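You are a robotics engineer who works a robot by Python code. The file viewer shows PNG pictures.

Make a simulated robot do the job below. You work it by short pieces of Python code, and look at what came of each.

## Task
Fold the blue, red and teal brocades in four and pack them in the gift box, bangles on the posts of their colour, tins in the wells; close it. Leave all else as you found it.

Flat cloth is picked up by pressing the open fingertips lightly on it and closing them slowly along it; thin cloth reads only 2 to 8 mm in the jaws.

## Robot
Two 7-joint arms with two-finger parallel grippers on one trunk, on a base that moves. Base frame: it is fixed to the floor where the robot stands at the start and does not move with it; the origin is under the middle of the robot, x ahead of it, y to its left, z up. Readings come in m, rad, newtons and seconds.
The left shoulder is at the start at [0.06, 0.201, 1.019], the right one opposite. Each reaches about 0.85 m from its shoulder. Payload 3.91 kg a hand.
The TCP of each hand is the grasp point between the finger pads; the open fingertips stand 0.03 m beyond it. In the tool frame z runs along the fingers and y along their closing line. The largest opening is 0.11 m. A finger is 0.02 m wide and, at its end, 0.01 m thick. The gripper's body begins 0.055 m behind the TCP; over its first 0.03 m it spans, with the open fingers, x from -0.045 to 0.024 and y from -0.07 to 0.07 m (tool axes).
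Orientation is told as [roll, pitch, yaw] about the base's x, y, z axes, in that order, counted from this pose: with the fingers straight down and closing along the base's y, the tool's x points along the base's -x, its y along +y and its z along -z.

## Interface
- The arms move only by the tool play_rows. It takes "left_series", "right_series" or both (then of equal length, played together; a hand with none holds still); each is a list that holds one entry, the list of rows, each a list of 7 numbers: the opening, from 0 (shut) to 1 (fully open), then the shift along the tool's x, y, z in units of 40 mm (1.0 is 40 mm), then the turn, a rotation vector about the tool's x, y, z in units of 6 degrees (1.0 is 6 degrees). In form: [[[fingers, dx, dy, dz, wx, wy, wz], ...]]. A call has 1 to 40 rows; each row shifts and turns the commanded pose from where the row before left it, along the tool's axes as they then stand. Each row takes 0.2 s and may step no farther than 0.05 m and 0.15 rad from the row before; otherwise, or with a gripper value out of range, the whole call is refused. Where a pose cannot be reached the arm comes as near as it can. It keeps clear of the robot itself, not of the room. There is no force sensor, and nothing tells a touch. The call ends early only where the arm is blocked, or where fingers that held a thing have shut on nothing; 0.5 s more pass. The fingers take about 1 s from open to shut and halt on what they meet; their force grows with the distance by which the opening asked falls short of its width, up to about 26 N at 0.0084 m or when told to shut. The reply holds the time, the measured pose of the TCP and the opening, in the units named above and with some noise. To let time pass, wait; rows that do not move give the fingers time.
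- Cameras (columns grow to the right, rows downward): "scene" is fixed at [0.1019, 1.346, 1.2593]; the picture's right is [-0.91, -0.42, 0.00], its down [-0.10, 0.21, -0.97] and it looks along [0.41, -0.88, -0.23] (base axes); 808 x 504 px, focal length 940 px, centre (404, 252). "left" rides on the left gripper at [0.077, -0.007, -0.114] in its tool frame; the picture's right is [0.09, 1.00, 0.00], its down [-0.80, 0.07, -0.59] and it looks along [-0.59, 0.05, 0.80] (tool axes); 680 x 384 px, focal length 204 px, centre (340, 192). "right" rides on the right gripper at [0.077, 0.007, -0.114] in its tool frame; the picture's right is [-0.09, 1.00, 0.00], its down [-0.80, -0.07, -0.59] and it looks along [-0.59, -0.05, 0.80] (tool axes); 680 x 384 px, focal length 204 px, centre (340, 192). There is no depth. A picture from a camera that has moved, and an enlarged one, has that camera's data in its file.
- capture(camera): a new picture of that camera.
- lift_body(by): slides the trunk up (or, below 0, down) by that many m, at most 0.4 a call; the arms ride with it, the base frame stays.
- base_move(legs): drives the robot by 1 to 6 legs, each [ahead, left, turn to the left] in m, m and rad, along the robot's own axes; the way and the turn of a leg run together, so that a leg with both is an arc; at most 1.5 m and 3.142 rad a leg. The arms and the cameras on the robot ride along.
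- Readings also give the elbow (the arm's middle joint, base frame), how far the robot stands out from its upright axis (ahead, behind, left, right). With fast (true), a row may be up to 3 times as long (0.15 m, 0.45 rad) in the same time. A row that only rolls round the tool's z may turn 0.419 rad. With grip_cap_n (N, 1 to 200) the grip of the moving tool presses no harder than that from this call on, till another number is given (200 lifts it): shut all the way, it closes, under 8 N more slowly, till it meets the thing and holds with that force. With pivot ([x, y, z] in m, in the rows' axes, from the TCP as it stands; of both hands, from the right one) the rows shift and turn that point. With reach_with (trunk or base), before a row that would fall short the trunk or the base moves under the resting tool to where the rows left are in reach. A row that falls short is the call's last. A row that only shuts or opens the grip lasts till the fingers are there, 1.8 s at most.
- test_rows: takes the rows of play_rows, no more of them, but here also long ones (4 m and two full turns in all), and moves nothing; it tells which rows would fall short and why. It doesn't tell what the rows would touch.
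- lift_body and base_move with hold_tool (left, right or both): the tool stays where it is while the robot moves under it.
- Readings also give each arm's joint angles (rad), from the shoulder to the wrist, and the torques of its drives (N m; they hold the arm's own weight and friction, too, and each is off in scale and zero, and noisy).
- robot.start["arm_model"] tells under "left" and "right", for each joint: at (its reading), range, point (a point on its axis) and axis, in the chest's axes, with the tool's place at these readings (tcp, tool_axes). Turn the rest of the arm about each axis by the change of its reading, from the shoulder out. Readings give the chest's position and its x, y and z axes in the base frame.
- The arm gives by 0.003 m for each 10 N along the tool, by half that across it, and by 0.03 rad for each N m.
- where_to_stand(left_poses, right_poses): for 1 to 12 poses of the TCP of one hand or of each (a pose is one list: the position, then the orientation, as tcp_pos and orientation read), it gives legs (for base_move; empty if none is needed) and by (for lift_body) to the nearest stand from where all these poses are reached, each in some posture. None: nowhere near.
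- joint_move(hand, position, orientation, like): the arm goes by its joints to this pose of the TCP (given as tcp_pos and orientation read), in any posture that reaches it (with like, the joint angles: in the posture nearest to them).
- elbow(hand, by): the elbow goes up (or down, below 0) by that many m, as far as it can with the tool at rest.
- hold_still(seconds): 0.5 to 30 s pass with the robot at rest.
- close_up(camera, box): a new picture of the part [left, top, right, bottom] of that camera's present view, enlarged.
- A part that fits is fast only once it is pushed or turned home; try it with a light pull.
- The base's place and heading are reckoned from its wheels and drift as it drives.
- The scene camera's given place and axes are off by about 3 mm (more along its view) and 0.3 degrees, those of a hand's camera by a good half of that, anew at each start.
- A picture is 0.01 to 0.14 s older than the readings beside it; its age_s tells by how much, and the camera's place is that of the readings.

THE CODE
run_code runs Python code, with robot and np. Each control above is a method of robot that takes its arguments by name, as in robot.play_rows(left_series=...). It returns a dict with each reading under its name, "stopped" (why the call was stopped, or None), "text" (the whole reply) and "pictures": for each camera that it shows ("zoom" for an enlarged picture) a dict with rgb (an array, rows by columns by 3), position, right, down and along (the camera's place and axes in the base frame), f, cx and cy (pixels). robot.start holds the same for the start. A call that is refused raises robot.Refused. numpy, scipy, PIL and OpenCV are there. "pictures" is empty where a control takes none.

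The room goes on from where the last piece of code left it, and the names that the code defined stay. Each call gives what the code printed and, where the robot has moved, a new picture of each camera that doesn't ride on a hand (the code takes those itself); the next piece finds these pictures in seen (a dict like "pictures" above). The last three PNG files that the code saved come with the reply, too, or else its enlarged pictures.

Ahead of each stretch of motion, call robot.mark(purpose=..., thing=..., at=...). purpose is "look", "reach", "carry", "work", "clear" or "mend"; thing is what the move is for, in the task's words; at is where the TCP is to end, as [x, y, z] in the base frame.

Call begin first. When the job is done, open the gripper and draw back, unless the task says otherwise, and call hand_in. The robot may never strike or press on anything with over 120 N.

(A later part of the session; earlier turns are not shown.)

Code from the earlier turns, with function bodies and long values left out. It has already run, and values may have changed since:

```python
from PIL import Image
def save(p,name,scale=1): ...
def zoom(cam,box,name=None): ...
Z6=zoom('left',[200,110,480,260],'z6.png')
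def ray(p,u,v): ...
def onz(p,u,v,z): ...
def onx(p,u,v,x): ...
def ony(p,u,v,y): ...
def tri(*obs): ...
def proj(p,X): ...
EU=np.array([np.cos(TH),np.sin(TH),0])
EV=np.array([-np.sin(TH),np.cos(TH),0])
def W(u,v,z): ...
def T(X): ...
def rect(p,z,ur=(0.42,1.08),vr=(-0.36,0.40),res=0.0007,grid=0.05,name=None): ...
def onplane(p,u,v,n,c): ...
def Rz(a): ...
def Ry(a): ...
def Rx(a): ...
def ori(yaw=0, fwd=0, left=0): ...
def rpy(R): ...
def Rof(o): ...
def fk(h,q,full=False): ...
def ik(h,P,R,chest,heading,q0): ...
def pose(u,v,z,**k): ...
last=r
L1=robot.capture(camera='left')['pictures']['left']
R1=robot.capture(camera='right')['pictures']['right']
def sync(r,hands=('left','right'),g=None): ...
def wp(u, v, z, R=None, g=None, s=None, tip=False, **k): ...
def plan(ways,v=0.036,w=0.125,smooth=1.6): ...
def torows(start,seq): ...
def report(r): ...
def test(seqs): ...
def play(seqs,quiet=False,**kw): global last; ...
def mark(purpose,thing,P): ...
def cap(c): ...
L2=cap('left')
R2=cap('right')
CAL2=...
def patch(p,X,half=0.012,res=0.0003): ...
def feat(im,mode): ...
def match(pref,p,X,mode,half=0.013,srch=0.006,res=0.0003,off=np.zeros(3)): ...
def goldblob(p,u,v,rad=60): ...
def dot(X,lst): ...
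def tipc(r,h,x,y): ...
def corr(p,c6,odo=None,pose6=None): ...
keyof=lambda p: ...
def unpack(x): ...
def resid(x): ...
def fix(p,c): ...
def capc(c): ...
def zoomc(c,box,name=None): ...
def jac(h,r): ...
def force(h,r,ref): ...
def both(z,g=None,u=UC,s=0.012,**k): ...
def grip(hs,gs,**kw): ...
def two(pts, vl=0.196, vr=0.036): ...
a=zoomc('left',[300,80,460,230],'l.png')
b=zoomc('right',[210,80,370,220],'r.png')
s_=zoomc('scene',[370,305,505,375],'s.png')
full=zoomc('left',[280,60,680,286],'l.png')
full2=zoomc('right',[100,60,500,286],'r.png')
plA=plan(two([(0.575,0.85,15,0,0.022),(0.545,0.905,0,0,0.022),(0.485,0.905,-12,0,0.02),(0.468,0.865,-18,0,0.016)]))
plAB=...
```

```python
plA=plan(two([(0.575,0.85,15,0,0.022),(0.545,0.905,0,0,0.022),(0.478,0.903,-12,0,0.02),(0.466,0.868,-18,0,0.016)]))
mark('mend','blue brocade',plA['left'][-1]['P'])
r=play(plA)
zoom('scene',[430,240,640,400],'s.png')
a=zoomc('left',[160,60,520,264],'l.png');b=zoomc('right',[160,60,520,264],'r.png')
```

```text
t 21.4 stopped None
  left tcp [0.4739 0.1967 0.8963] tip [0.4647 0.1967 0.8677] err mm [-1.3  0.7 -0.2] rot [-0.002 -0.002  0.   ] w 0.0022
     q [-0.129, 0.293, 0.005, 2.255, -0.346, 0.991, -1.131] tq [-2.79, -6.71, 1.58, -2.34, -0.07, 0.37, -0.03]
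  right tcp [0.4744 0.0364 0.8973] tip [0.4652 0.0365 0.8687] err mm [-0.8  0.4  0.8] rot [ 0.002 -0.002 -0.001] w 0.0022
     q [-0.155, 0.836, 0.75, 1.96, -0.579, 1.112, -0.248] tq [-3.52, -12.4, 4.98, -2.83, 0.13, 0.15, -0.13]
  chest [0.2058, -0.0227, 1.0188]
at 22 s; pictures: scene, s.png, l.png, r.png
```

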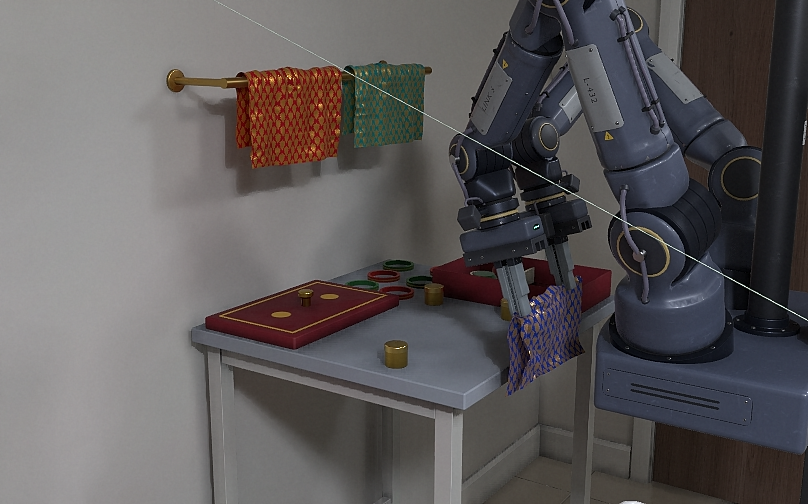

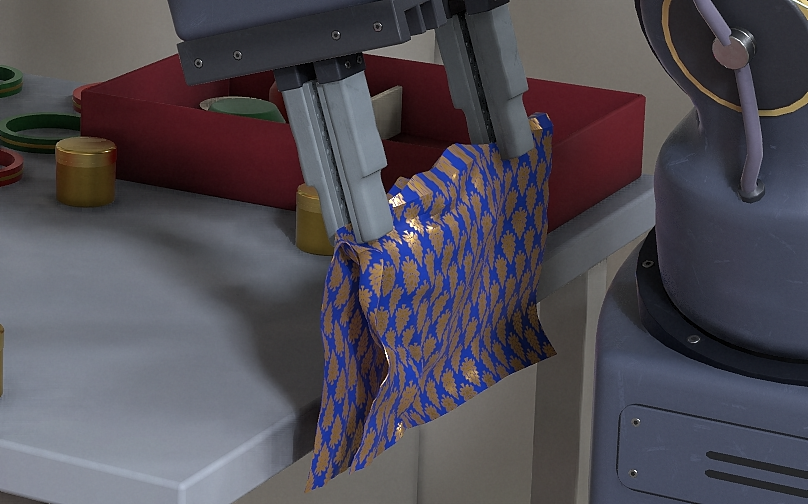

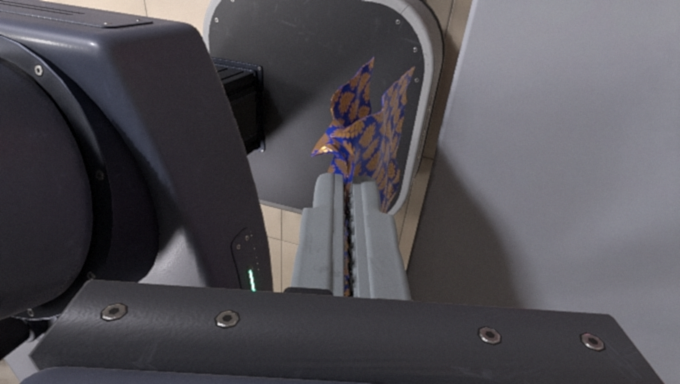

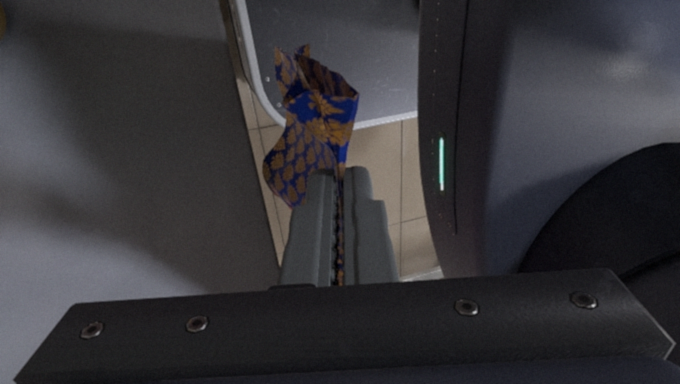

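```python
plB=plan(two([(0.50,0.83,-24,0,0.016),(0.56,0.80,-28,0,0.018),(0.60,0.792,-30,0,0.018),(0.66,0.791,-30,0,0.018)]))
mark('work','blue brocade',plB['left'][-1]['P'])
r=play(plB)
zoom('scene',[370,270,570,395],'s.png')
a=zoomc('left',[120,40,480,244],'l.png');b=zoomc('right',[200,40,560,244],'r.png')
```

```text
t 25.3 stopped None
  left tcp [0.6736 0.1961 0.8171] tip [0.6587 0.1961 0.7911] err mm [-1.4  0.1  0.1] rot [-0.    -0.002  0.002] w 0.0022
     q [-0.023, 0.977, -0.028, 1.349, -0.283, 1.368, -1.335] tq [-5.72, -15.04, 1.87, -2.78, -0.09, 0.55, 0.0]
  right tcp [0.6744 0.0359 0.8185] tip [0.6594 0.0359 0.7925] err mm [-0.6 -0.1  1.5] rot [-0.    -0.002  0.001] w 0.0022
     q [-0.103, 1.321, 0.602, 1.073, -0.614, 1.553, -0.757] tq [-5.53, -18.26, 5.26, -3.25, 0.21, 0.55, -0.2]
  chest [0.207, -0.0229, 1.0187]
at 25 s; pictures: scene, s.png, l.png, r.png
```

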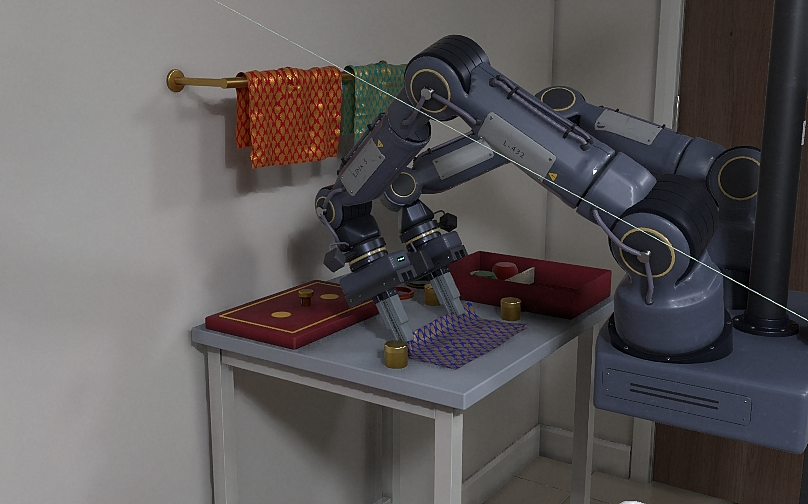

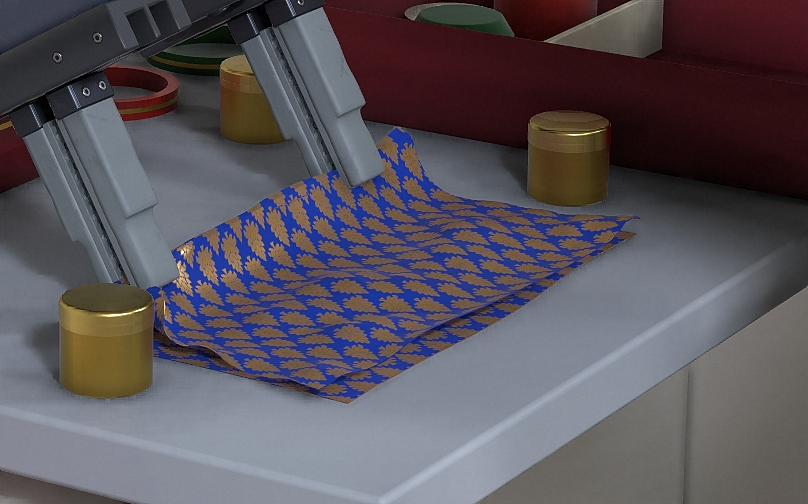

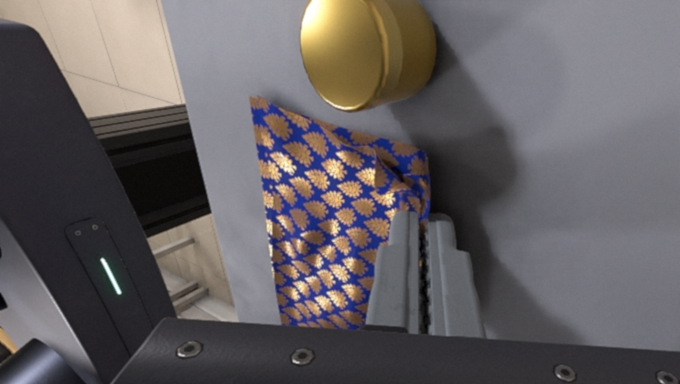

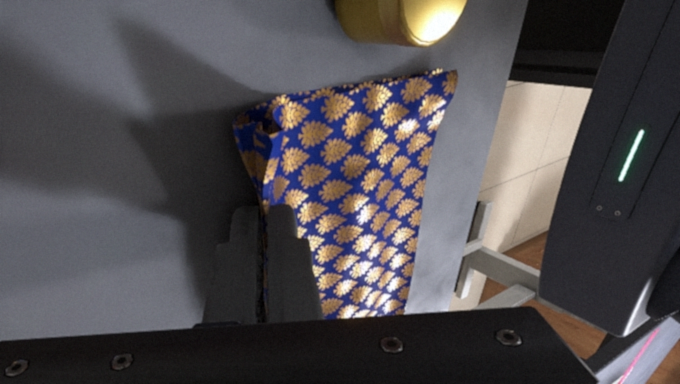

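```python
w=two([(0.662,0.793,-30,0.02,0.01),(0.685,0.803,-30,0.02,0.012),(0.70,0.84,-20,0.03,0.022)])
for h in w: w[h][0]['n']=2.5
pl=plan(w)
mark('clear','blue brocade',pl['left'][-1]['P'])
r=play(pl)
s_=zoomc('scene',[370,270,570,395],'s.png')
a=zoomc('left',[120,40,480,244],'l.png');b=zoomc('right',[200,40,560,244],'r.png')
```

```text
t 28.6 stopped None
  left tcp [0.7085 0.1966 0.8687] tip [0.6983 0.1965 0.8405] err mm [-1.7  0.6  0.5] rot [-0.003 -0.002  0.002] w 0.0304
     q [-0.059, 0.862, -0.016, 1.33, -0.305, 1.337, -1.328] tq [-5.73, -14.01, 2.19, -3.96, 0.14, 0.42, -0.09]
  right tcp [0.71   0.036  0.8692] tip [0.6998 0.036  0.841 ] err mm [-0.3  0.   1. ] rot [-0.002 -0.002 -0.   ] w 0.0304
     q [-0.154, 1.213, 0.595, 1.047, -0.658, 1.538, -0.761] tq [-6.34, -17.74, 5.26, -4.32, 0.29, 0.3, -0.11]
  chest [0.207, -0.0229, 1.0187]
at 29 s; pictures: scene, s.png, l.png, r.png
```

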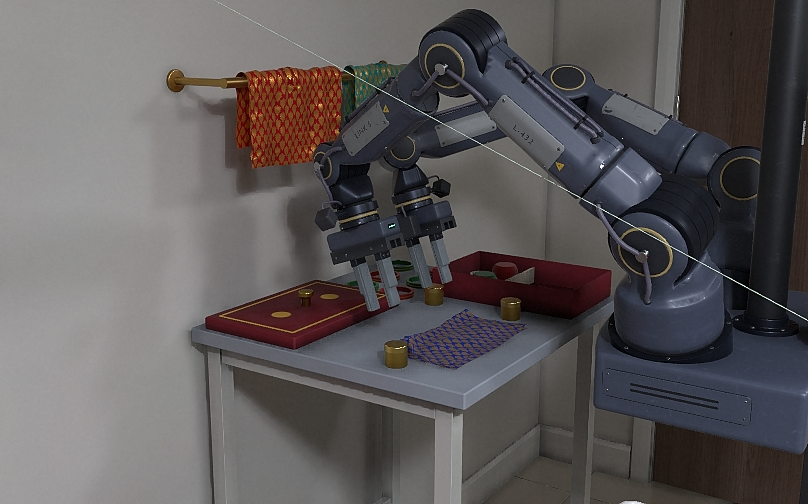

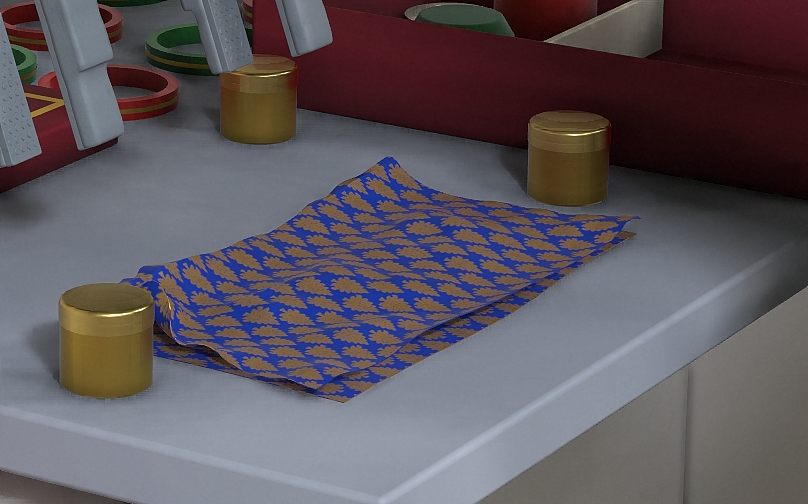

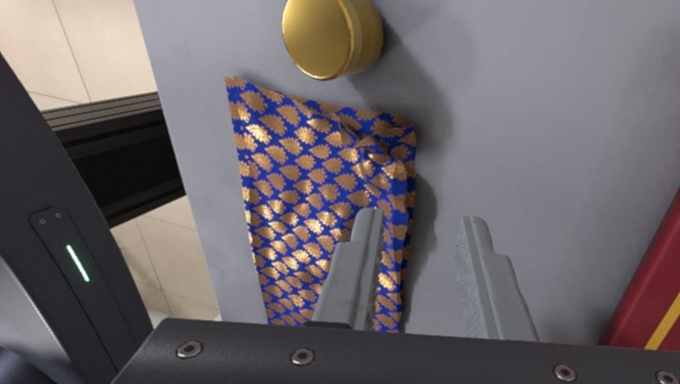

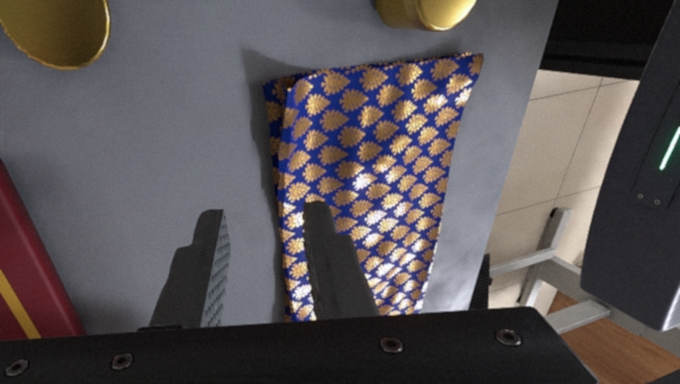

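```python
def show(*ims,name='m.png'):
    h=max(i.shape[0] for i in ims)
    Image.fromarray(np.hstack([np.pad(np.asarray(i).astype('uint8'),((0,h-i.shape[0]),(0,4),(0,0))) for i in ims])).save(name)
kw=dict(ur=(0.50,0.72),vr=(-0.04,0.28),res=0.0005,grid=0.02)
show(rect(a,0.784,**kw),rect(b,0.784,**kw))
a2=zoomc('left',[230,70,370,170]);save(a2,'l.png',1.5)
b2=zoomc('right',[320,55,470,140]);save(b2,'r.png',1.5)
print(tri((a,225,77),(s_,343,402))[0]@EU, T(onz(a,225,77,0.781)),T(onz(b,485,53,0.784)))
```

```text
0.5531205491846849 [0.5567 0.231  0.781 ] [ 0.5447 -0.0033  0.784 ]
at 29 s; pictures: m.png, l.png, r.png
```

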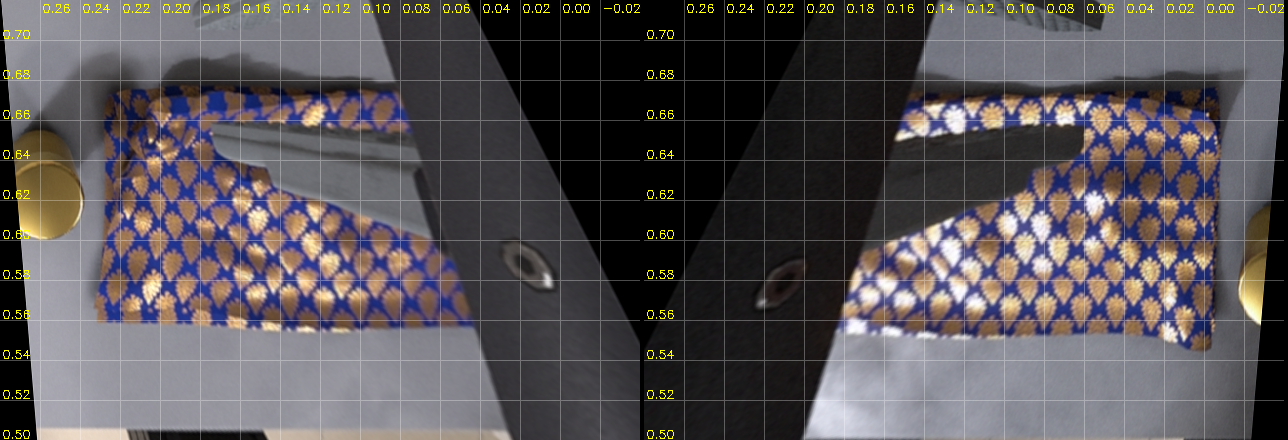

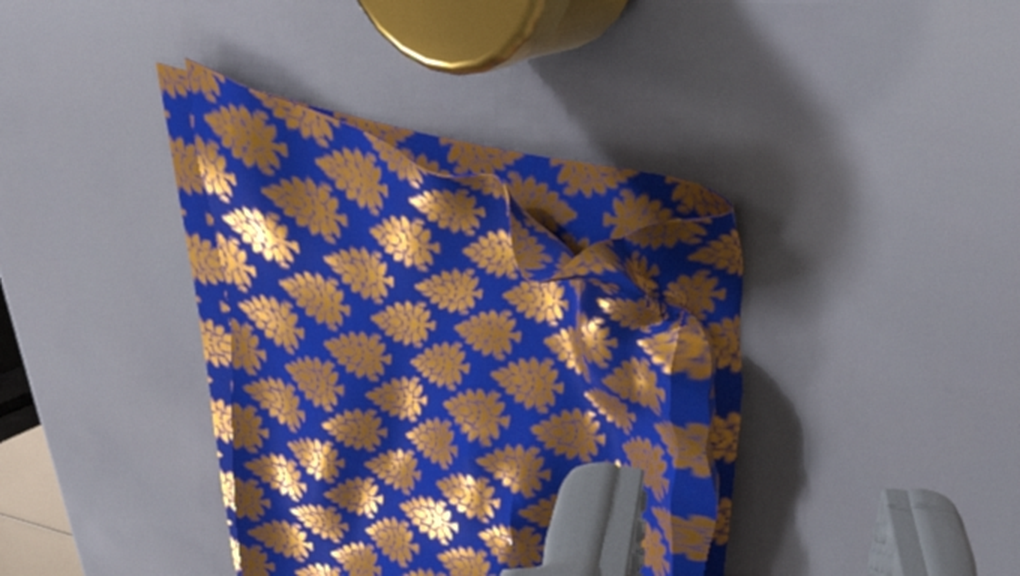

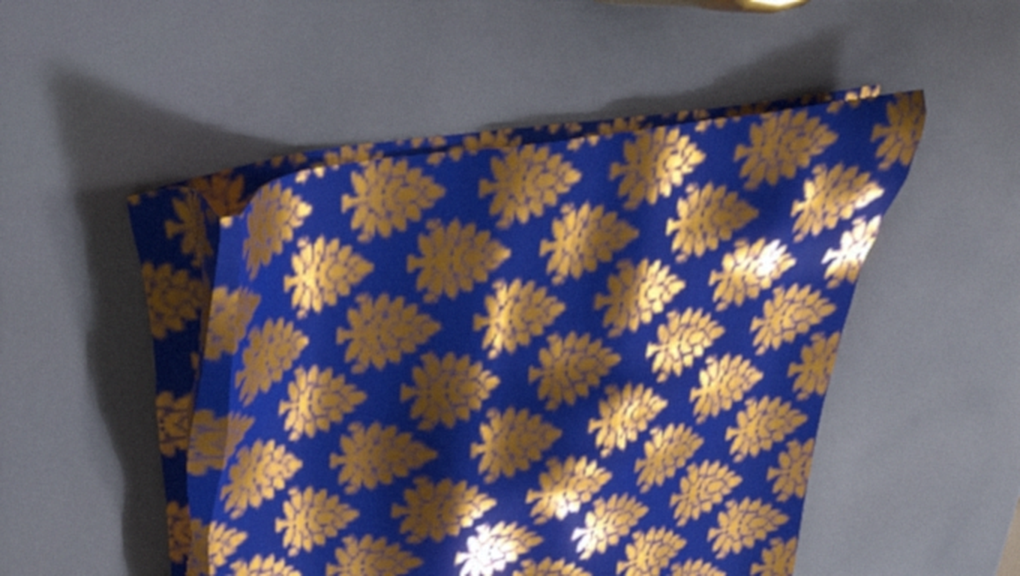

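```python
pl=plan({'left':[wp(0.72,0.26,0.98,tip=True,yaw=-90,fwd=0,g=0.04),wp(0.76,0.245,1.17,tip=True,yaw=-90,fwd=28,g=0.05),wp(0.815,0.23,1.25,tip=True,yaw=-90,fwd=45,g=0.055)],
         'right':[wp(0.67,0.05,0.85,tip=True,yaw=62,fwd=-12,g=0.04),wp(0.63,0.10,0.84,tip=True,yaw=15,fwd=-3,g=0.04),wp(0.615,0.114,0.815,tip=True,yaw=0,g=0.04)]})
t=test(pl)
if 'every row' in t['text']:
    mark('reach','blue brocade',pl['right'][-1]['P'])
    r=play(pl);ra=r
    L3=capc('left');R3=capc('right');save(L3,'l.png',2);save(R3,'r.png',2)
```

```text
test: 16 rows; every row is in reach
t 32.3 stopped None
  left tcp [0.7922 0.2318 1.2718] tip [0.8135 0.2318 1.2506] err mm [-1.6  1.8  0.6] rot [-0.002 -0.001  0.002] w 0.0554
     q [-0.241, 0.265, 0.077, 1.126, -0.557, 1.079, -1.311] tq [-3.78, -8.79, 2.32, -5.39, -0.29, -0.89, 0.01]
  right tcp [0.614  0.1149 0.846 ] tip [0.614  0.1148 0.816 ] err mm [-1.   0.9  1. ] rot [-0.005  0.001 -0.004] w 0.0404
     q [-0.567, 1.014, 0.222, 1.545, -0.583, 0.927, 1.141] tq [-3.95, -15.04, 4.3, -4.78, -0.06, -0.14, -0.21]
  chest [0.2063, -0.0224, 1.0193]
at 32 s; pictures: scene, l.png, r.png
```

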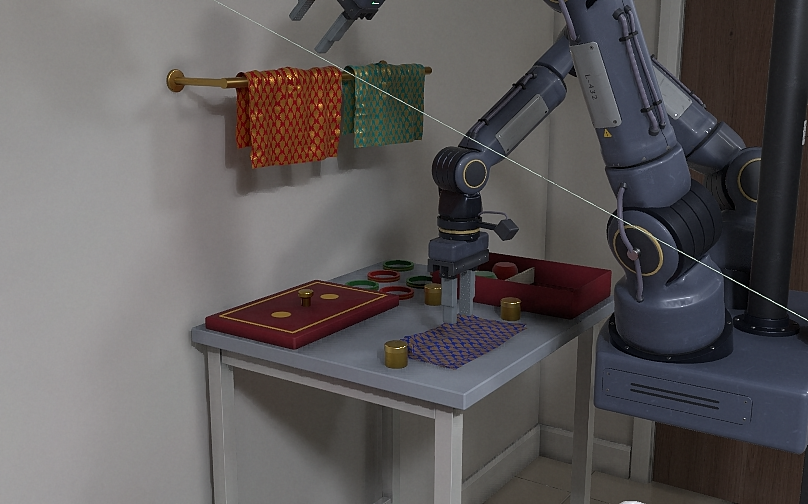

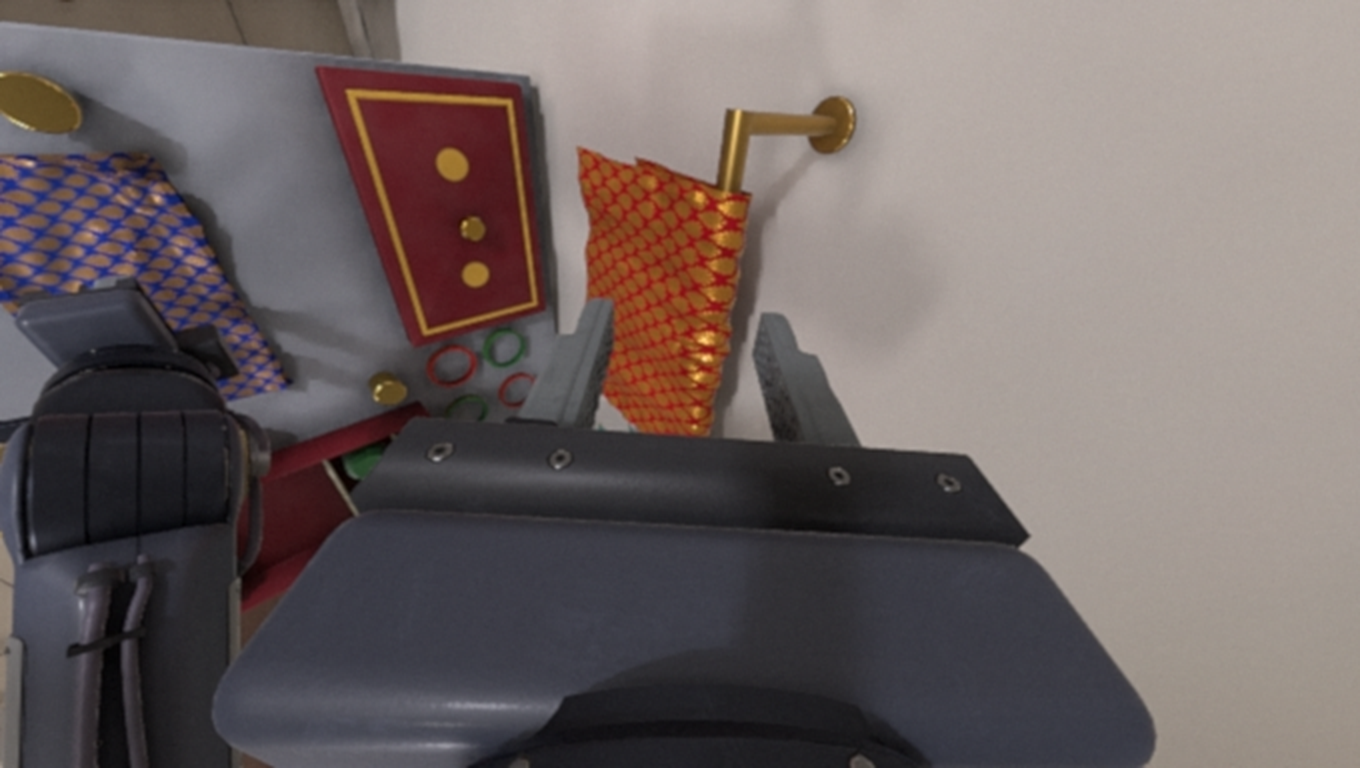

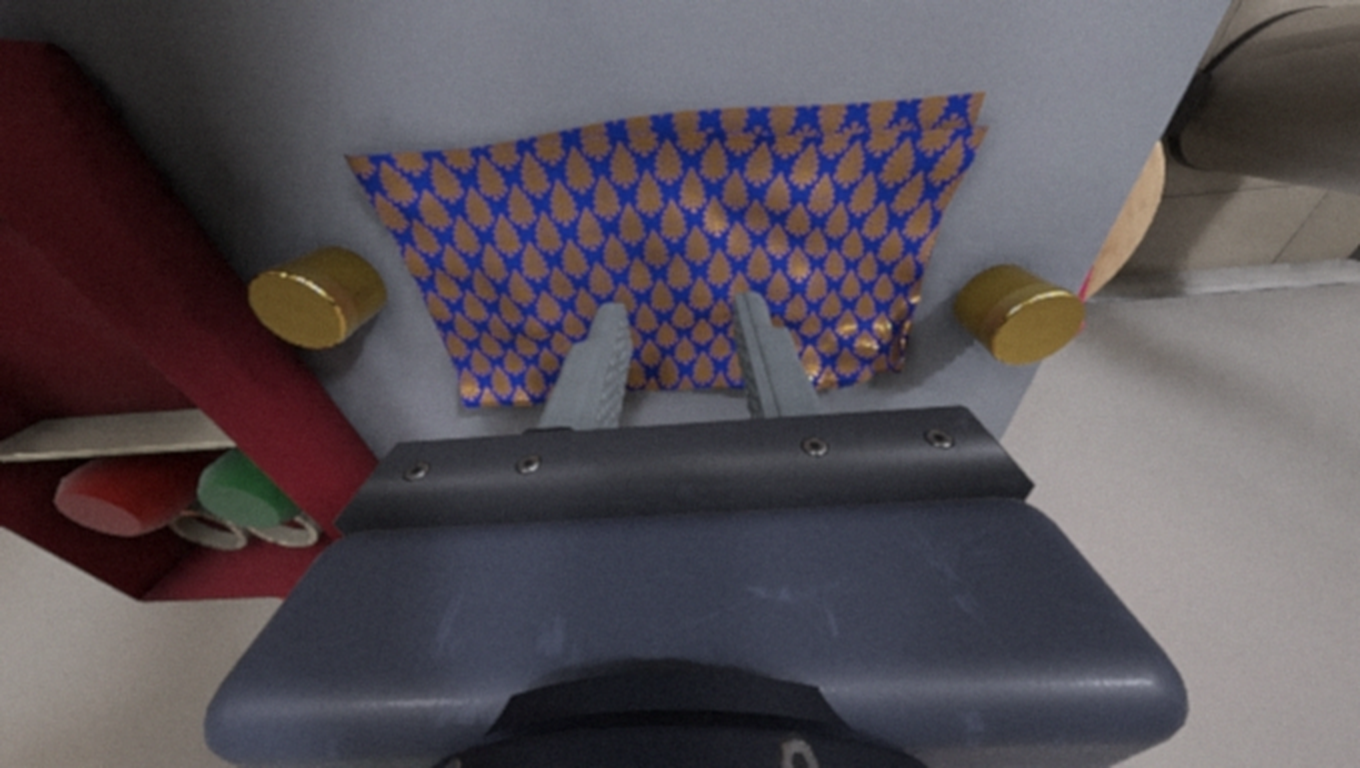

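```python
print([T(onz(R3,x/2,y/2,z)) for x,y,z in [(984,93,.781),(987,127,.783),(346,156,.785),(460,405,.788),(903,372,.785)]])
mark('reach','blue brocade',W(0.615,0.114,0.809))
rb=play(plan({'right':[wp(0.616,0.1135,0.79,tip=True,s=0.014),wp(0.616,0.1135,0.7785,tip=True,s=0.006)]}))
mark('work','blue brocade',W(0.615,0.114,0.809))
rc=grip(['right'],[0.034,0.028,0.022,0.016,0.0])
s_=zoomc('scene',[370,270,570,395],'s.png')
b=zoomc('right',[160,30,520,234],'r.png');save(b,'r.png',1.5)
```

```text
[array([0.5524, 0.2279, 0.781 ]), array([0.5628, 0.2313, 0.783 ]), array([ 0.5501, -0.0056,  0.785 ]), array([ 0.6687, -0.0104,  0.788 ]), array([0.6697, 0.2248, 0.785 ])]
t 33.5 stopped None
  left tcp [0.7919 0.2319 1.2718] tip [0.8132 0.2319 1.2506] err mm [-1.9  1.9  0.6] rot [-0.002 -0.001  0.002] w 0.0554
     q [-0.241, 0.265, 0.077, 1.127, -0.555, 1.077, -1.311] tq [-3.74, -8.32, 2.46, -5.34, -0.2, -0.86, -0.06]
  right tcp [0.6156 0.1141 0.8114] tip [0.6156 0.1141 0.7814] err mm [-0.4  0.6  2.9] rot [-0.003  0.    -0.002] w 0.0403
     q [-0.562, 1.08, 0.19, 1.548, -0.607, 0.852, 1.152] tq [-3.61, -14.5, 3.69, -3.86, -0.03, -0.29, -0.21]
  chest [0.2062, -0.0224, 1.0194]
t 36.1 stopped None
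  left tcp [0.7919 0.232  1.2717] tip [0.8132 0.232  1.2505] err mm [-1.9  2.   0.5] rot [-0.002 -0.001  0.002] w 0.0554
     q [-0.241, 0.265, 0.077, 1.127, -0.555, 1.077, -1.311] tq [-3.78, -8.09, 2.18, -5.73, -0.25, -0.82, -0.03]
  right tcp [0.6155 0.1142 0.8113] tip [0.6155 0.1143 0.7813] err mm [-0.5  0.7  2.8] rot [ 0.002 -0.002 -0.002] w 0.0018
     q [-0.56, 1.079, 0.19, 1.552, -0.606, 0.843, 1.152] tq [-4.14, -13.72, 3.57, -3.78, 0.01, -0.09, -0.22]
  chest [0.2061, -0.0224, 1.0193]
at 36 s; pictures: scene, s.png, r.png
```

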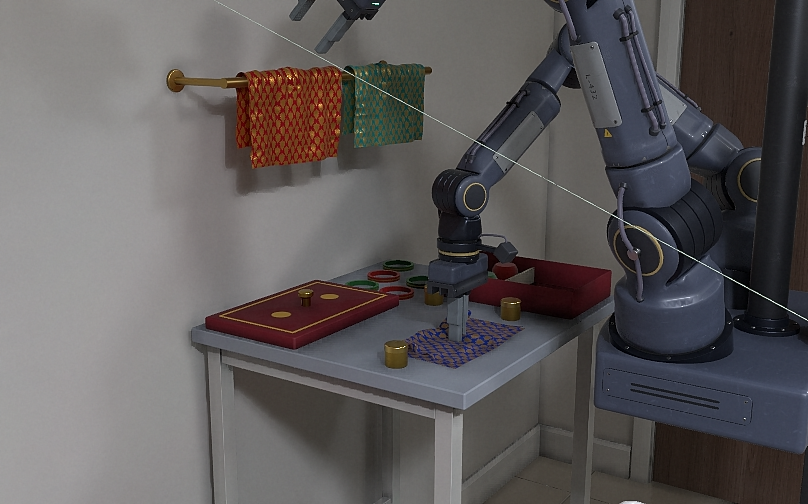

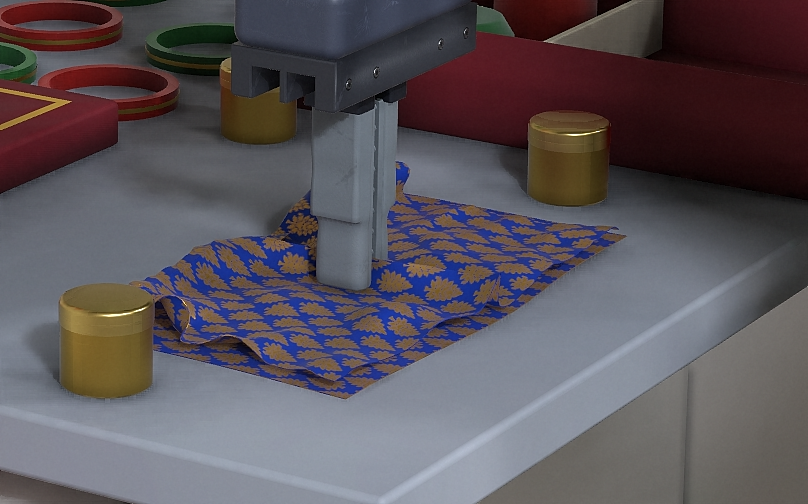

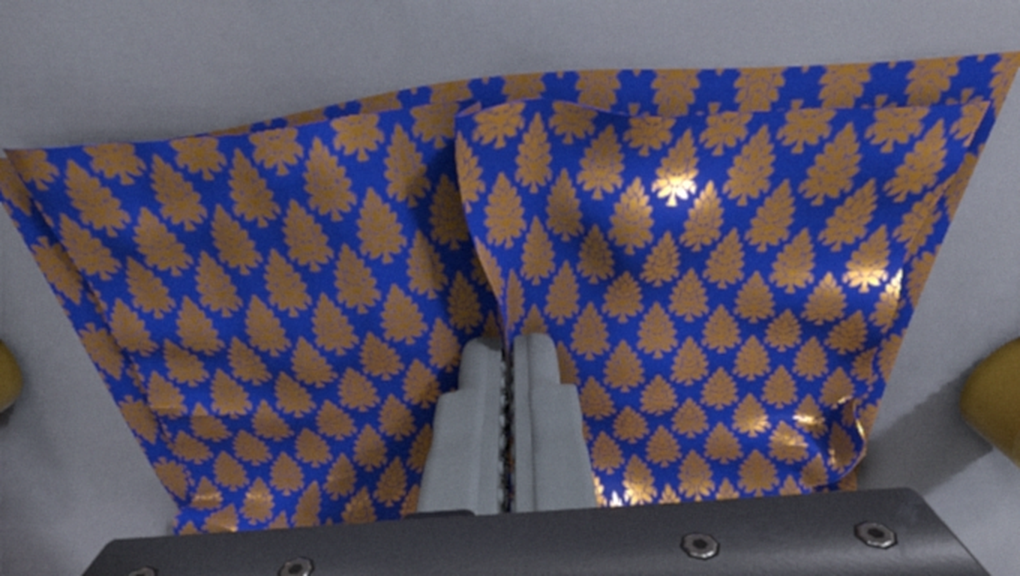

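```python
R4=capc('right');L4=capc('left')
kw=dict(ur=(0.52,0.70),vr=(-0.03,0.26),res=0.00045,grid=0.02)
show(rect(R3,0.782,**kw),rect(R4,0.782,**kw))
a=zoomc('left',[0,60,200,220]);save(a,'l.png',2)
s_=zoomc('scene',[400,300,535,384],'s.png')
```

```text
at 36 s; pictures: m.png, l.png, s.png
```

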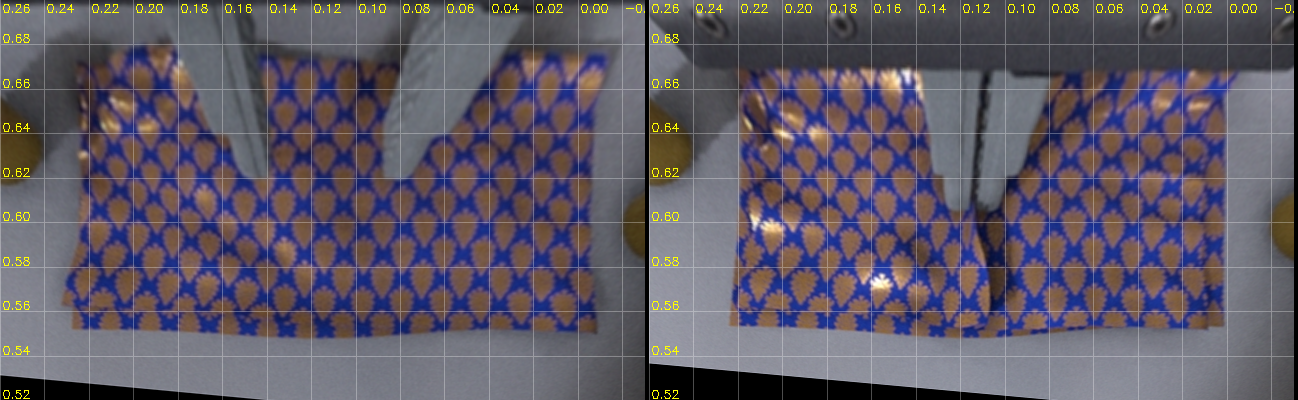

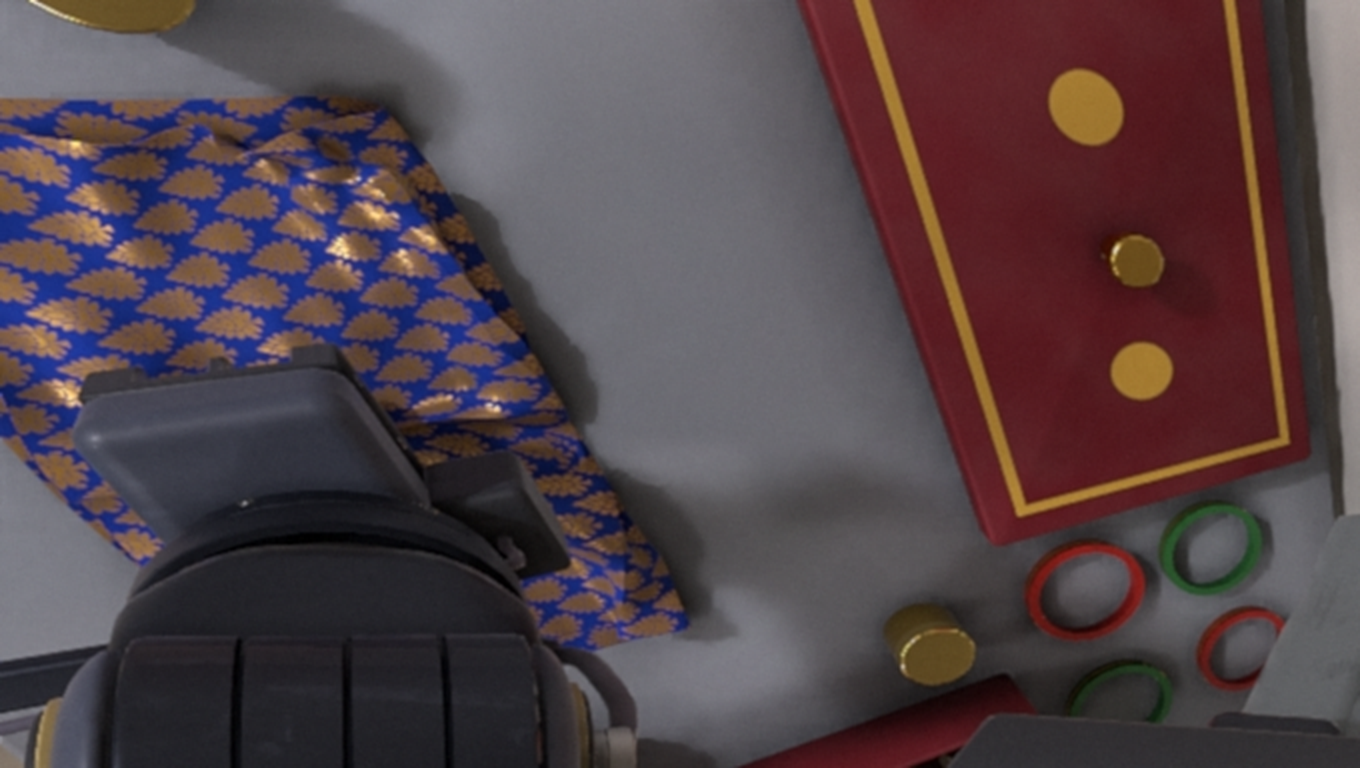

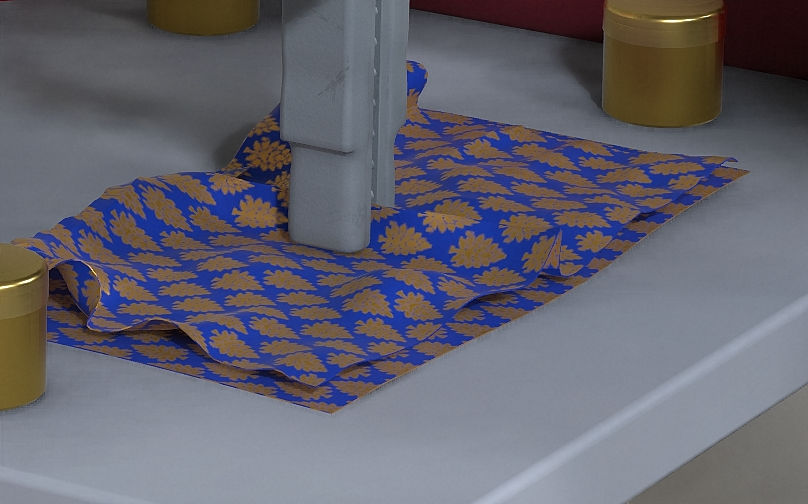

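```python
L2c=fix(L2,'left');L1c=fix(L1,'left');R1c=fix(R1,'right');R2c=fix(R2,'right')
la=fix(CAL2['l_a'],'left')
print('tinL',T(onz(la,495,142,0.812)),T(tri((la,495,142),(L1c,431,115.5),(R3,518,163))[0]))
print('left edge',[T(onz(L2c,x/2,y/2,0.779)) for x,y in [(920,6),(1200,42),(1340,60)]],[T(onz(L1c,x/2,y/2,0.779)) for x,y in [(985,10),(940,125),(872,300)]],[T(onz(R3,x/2,y/2,0.779)) for x,y in [(1228,5),(1165,135),(1010,425)]],[T(onz(L3,x/2,y/2,0.779)) for x,y in [(5,22),(300,55),(525,77)]])
print('pink',[T(x) if i==0 else x for i,x in enumerate(tri((L1c,501,55),(fix(Z6,'left'),574,97)))])
ch=np.array(last['chest position'])
q=np.array([0.026, 0.698, 0.073, 1.873, -0.654, 0.689, -1.004])
for name,k in [('scoop60',wp(.61,.308,.782,tip=True,left=-60)),('scoop75',wp(.61,.308,.782,tip=True,left=-75)),('scoop85',wp(.61,.308,.782,tip=True,left=-85)),('pre',wp(.61,.36,.79,tip=True,left=-75)),('up',wp(.6,.15,1.0,tip=True,left=-10)),('far',wp(.585,-.27,.87,tip=True,left=0)),('far15',wp(.585,-.27,.87,tip=True,left=15)),('end',wp(.585,-.125,.8,tip=True,left=-25))]:
    q,e,pts=ik('left',k['P'],k['R'],ch,-0.149,q);print(name,round(e,4),q.round(2),T(pts[3]).round(2))
```

```text
tinL [0.6359 0.2616 0.812 ] [0.635  0.2614 0.8064]
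left edge [array([0.7224, 0.3009, 0.779 ]), array([0.8199, 0.3003, 0.779 ]), array([0.8718, 0.2999, 0.779 ])] [array([0.5052, 0.3035, 0.779 ]), array([0.5658, 0.3035, 0.779 ]), array([0.6998, 0.3039, 0.779 ])] [array([0.5358, 0.2991, 0.779 ]), array([0.572 , 0.3009, 0.779 ]), array([0.7186, 0.2995, 0.779 ])] [array([0.6447, 0.302 , 0.779 ]), array([0.7965, 0.2989, 0.779 ]), array([1.01  , 0.2976, 0.779 ])]
pink [array([0.5487, 0.5777, 0.4185]), [0.001, 0.001]]
scoop60 0.0 [ 0.91  0.89  0.24  1.51  0.34  1.26 -0.9 ] [0.43 0.48 1.15]
scoop75 0.0 [ 0.99  1.05  0.29  1.36  0.4   1.48 -0.94] [0.43 0.5  1.09]
scoop85 0.0 [ 1.02  1.17  0.31  1.26  0.44  1.62 -0.95] [0.43 0.5  1.05]
pre 0.0 [ 1.02  1.07  0.27  1.19  0.38  1.64 -0.92] [0.42 0.5  1.08]
up 0.0 [ 0.21  0.23  0.56  1.83 -0.31  1.19  0.46] [0.34 0.34 1.32]
far 0.0 [-0.85  1.3   0.32  0.92 -0.52  1.3   1.22] [0.48 0.01 1.19]
far15 0.0 [-0.97  1.54  0.26  0.46 -0.55  1.71  1.14] [ 0.46 -0.05  1.13]
end 0.0 [-0.32  0.97  0.37  1.83 -0.62  0.4   1.11] [0.53 0.19 1.23]
at 36 s; pictures: none, as the robot has not moved
```

```python
pl=plan({'left':[wp(0.74,0.275,1.10,tip=True,yaw=-90,fwd=22,g=0.06),wp(0.645,0.268,0.89,tip=True,yaw=-90,fwd=2,g=0.06),wp(0.636,0.2615,0.835,tip=True,yaw=-90,g=0.06,s=0.025),wp(0.636,0.2615,0.79,tip=True,yaw=-90,g=0.06,s=0.018)]})
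t=test(pl)
if 'every row' in t['text']:
    mark('reach','tin',pl['left'][-1]['P'])
    r=play(pl)
    a=zoomc('left',[220,60,460,230]);save(a,'l.png',1.5)
```

```text
test: 18 rows; every row is in reach
t 40.8 stopped None
  left tcp [0.6348 0.2615 0.8206] tip [0.6349 0.2614 0.7906] err mm [-1.2  0.   0.6] rot [-0.004 -0.002 -0.002] w 0.0604
     q [0.028, 0.597, -0.127, 1.932, -0.482, 0.62, -1.309] tq [-4.38, -10.52, 1.72, -2.8, -0.03, 0.03, -0.04]
  right tcp [0.6155 0.1143 0.8113] tip [0.6155 0.1144 0.7813] err mm [-0.5  0.8  2.8] rot [ 0.002 -0.002 -0.002] w 0.0018
     q [-0.562, 1.079, 0.19, 1.55, -0.606, 0.846, 1.152] tq [-3.77, -14.08, 3.71, -3.87, -0.08, -0.27, -0.18]
  chest [0.2062, -0.0224, 1.0187]
at 41 s; pictures: scene, l.png
```

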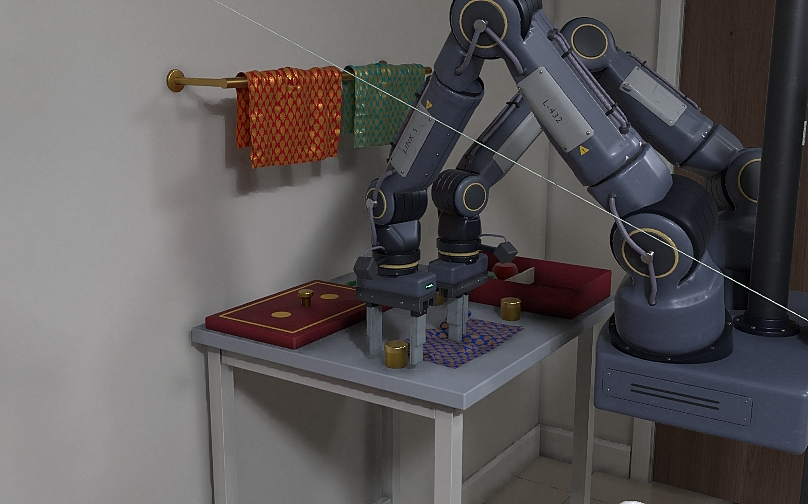

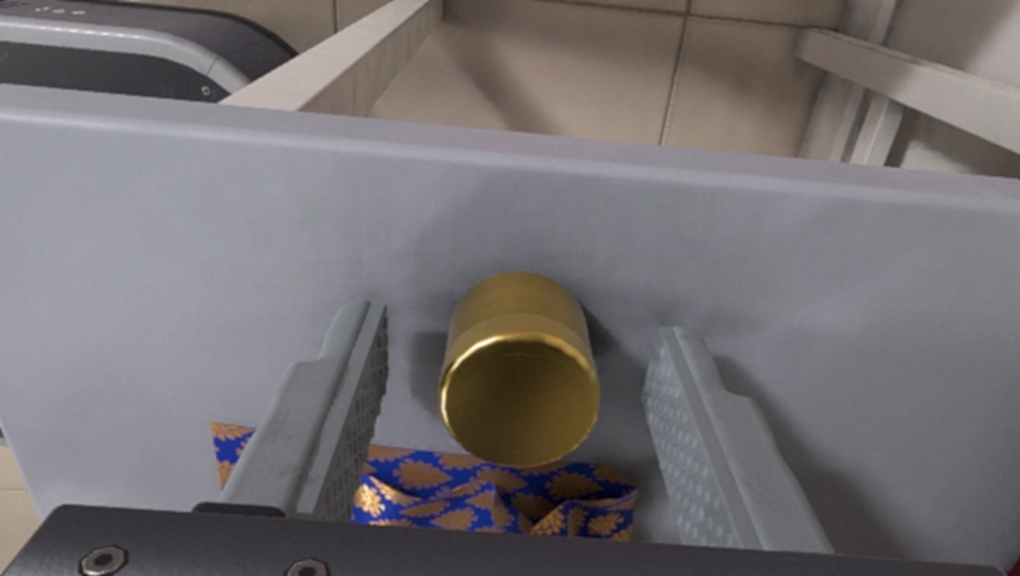

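```python
mark('carry','tin',W(0.748,0.25,0.82))
r=grip(['left'],[0.0],grip_cap_n=12)
if 0.025<r['left_gripper_width']<0.04:
    pl=plan({'left':[wp(0.645,0.261,0.808,tip=True,yaw=-90,s=0.02),wp(0.742,0.251,0.806,tip=True,yaw=-90,s=0.03),wp(0.748,0.25,0.7895,tip=True,yaw=-90,s=0.012)]})
    r=play(pl)
    a=zoomc('left',[220,60,460,230]);save(a,'l.png',1.5)
```

```text
t 42.9 stopped None
  left tcp [0.635  0.2617 0.8213] tip [0.6351 0.2616 0.7913] err mm [-1.   0.2  1.3] rot [-0.005 -0.002 -0.002] w 0.0335
     q [0.031, 0.595, -0.124, 1.93, -0.478, 0.623, -1.312] tq [-4.78, -11.42, 1.58, -2.34, -0.11, -0.09, 0.0]
  right tcp [0.6155 0.1143 0.8112] tip [0.6155 0.1144 0.7812] err mm [-0.5  0.8  2.7] rot [ 0.002 -0.002 -0.002] w 0.0018
     q [-0.562, 1.079, 0.19, 1.55, -0.606, 0.846, 1.152] tq [-3.73, -14.45, 3.51, -3.7, 0.01, -0.17, -0.23]
  chest [0.2062, -0.0224, 1.0187]
t 44.9 stopped None
  left tcp [0.7467 0.2503 0.8211] tip [0.7468 0.2502 0.7911] err mm [-1.3  0.3  1.6] rot [-0.006 -0.003 -0.004] w 0.0335
     q [0.044, 0.82, -0.054, 1.482, -0.41, 0.85, -1.377] tq [-5.44, -13.21, 1.79, -3.75, -0.11, 0.03, -0.01]
  right tcp [0.6154 0.1143 0.8113] tip [0.6154 0.1144 0.7813] err mm [-0.6  0.8  2.8] rot [ 0.002 -0.002 -0.002] w 0.0018
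     q [-0.562, 1.079, 0.19, 1.552, -0.606, 0.845, 1.152] tq [-3.53, -14.16, 3.49, -4.04, -0.01, -0.15, -0.26]
  chest [0.2064, -0.0225, 1.0187]
at 45 s; pictures: scene, l.png
```

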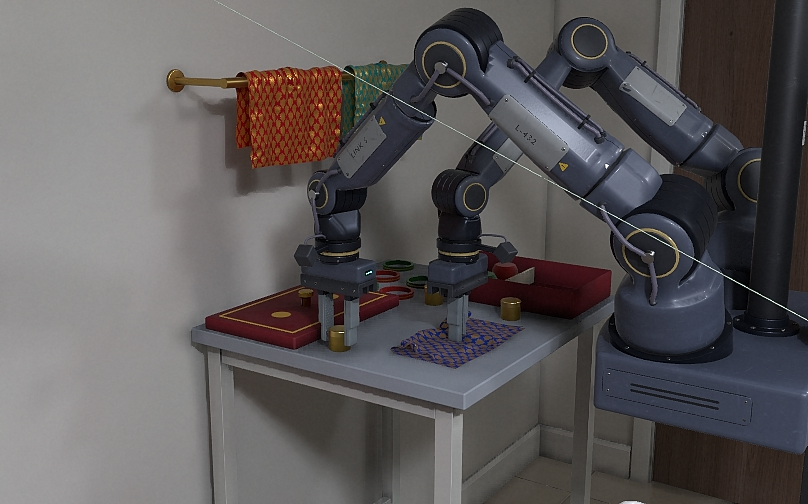

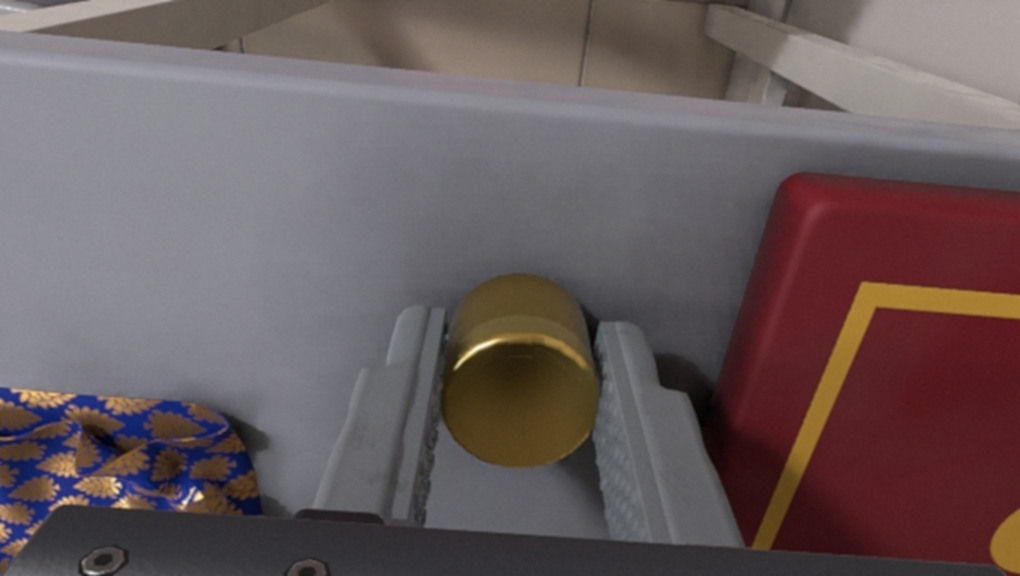

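```python
w=[wp(0.748,0.25,0.7905,tip=True,yaw=-90,g=0.048),wp(0.745,0.255,0.835,tip=True,yaw=-88,g=0.048,s=0.02),wp(0.69,0.35,0.85,tip=True,yaw=-50,left=-30,g=0.06),wp(0.612,0.375,0.785,tip=True,yaw=0,left=-80,g=0.07)]
w[0]['n']=2.5
pl=plan({'left':w},w=0.14)
t=test(pl)
if 'every row' in t['text']:
    mark('clear','tin',pl['left'][-1]['P'])
    r=play(pl)
    pl=plan({'right':[wp(0.616,0.118,0.7865,tip=True,s=0.005),wp(0.616,0.222,0.7865,tip=True,s=0.016)]})
    t=test(pl)
    if 'every row' in t['text']:
        mark('carry','blue brocade',pl['right'][-1]['P'])
        r=play(pl)
    a=capc('left');b=capc('right');save(a,'l.png',2);save(b,'r.png',2)
    s_=zoomc('scene',[330,290,530,415],'s.png')
```

```text
test: 22 rows; every row is in reach
t 49.8 stopped None
  left tcp [0.6113 0.405  0.7902] tip [0.6113 0.3754 0.7851] err mm [-0.7  0.5 -0. ] rot [-0.005 -0.001  0.001] w 0.0701
     q [0.923, 1.138, 0.03, 1.072, 0.567, 1.817, -1.025] tq [-4.56, -16.92, 1.78, -2.5, 0.54, 0.89, -0.07]
  right tcp [0.6154 0.1144 0.8113] tip [0.6155 0.1144 0.7813] err mm [-0.6  0.9  2.8] rot [-0.    -0.002 -0.002] w 0.0018
     q [-0.56, 1.077, 0.19, 1.553, -0.606, 0.845, 1.15] tq [-3.9, -14.08, 3.18, -3.69, 0.0, -0.21, -0.18]
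  chest [0.2062, -0.0215, 1.0187]
test: 10 rows; every row is in reach
t 52.1 stopped None
  left tcp [0.6114 0.405  0.7904] tip [0.6114 0.3755 0.7852] err mm [-0.6  0.5  0.2] rot [-0.002 -0.004 -0.002] w 0.0701
     q [0.92, 1.134, 0.028, 1.073, 0.565, 1.815, -1.026] tq [-4.16, -16.76, 2.16, -2.04, 0.57, 0.98, -0.02]
  right tcp [0.6155 0.2232 0.8177] tip [0.6155 0.2232 0.7877] err mm [-0.5  1.2  1.2] rot [ 0.     0.    -0.002] w 0.0018
     q [-0.714, 1.285, 0.244, 1.171, -0.555, 1.04, 1.182] tq [-4.05, -18.93, 3.64, -4.76, -0.02, -0.09, -0.16]
  chest [0.2065, -0.0211, 1.0184]
at 52 s; pictures: scene, l.png, r.png, s.png
```

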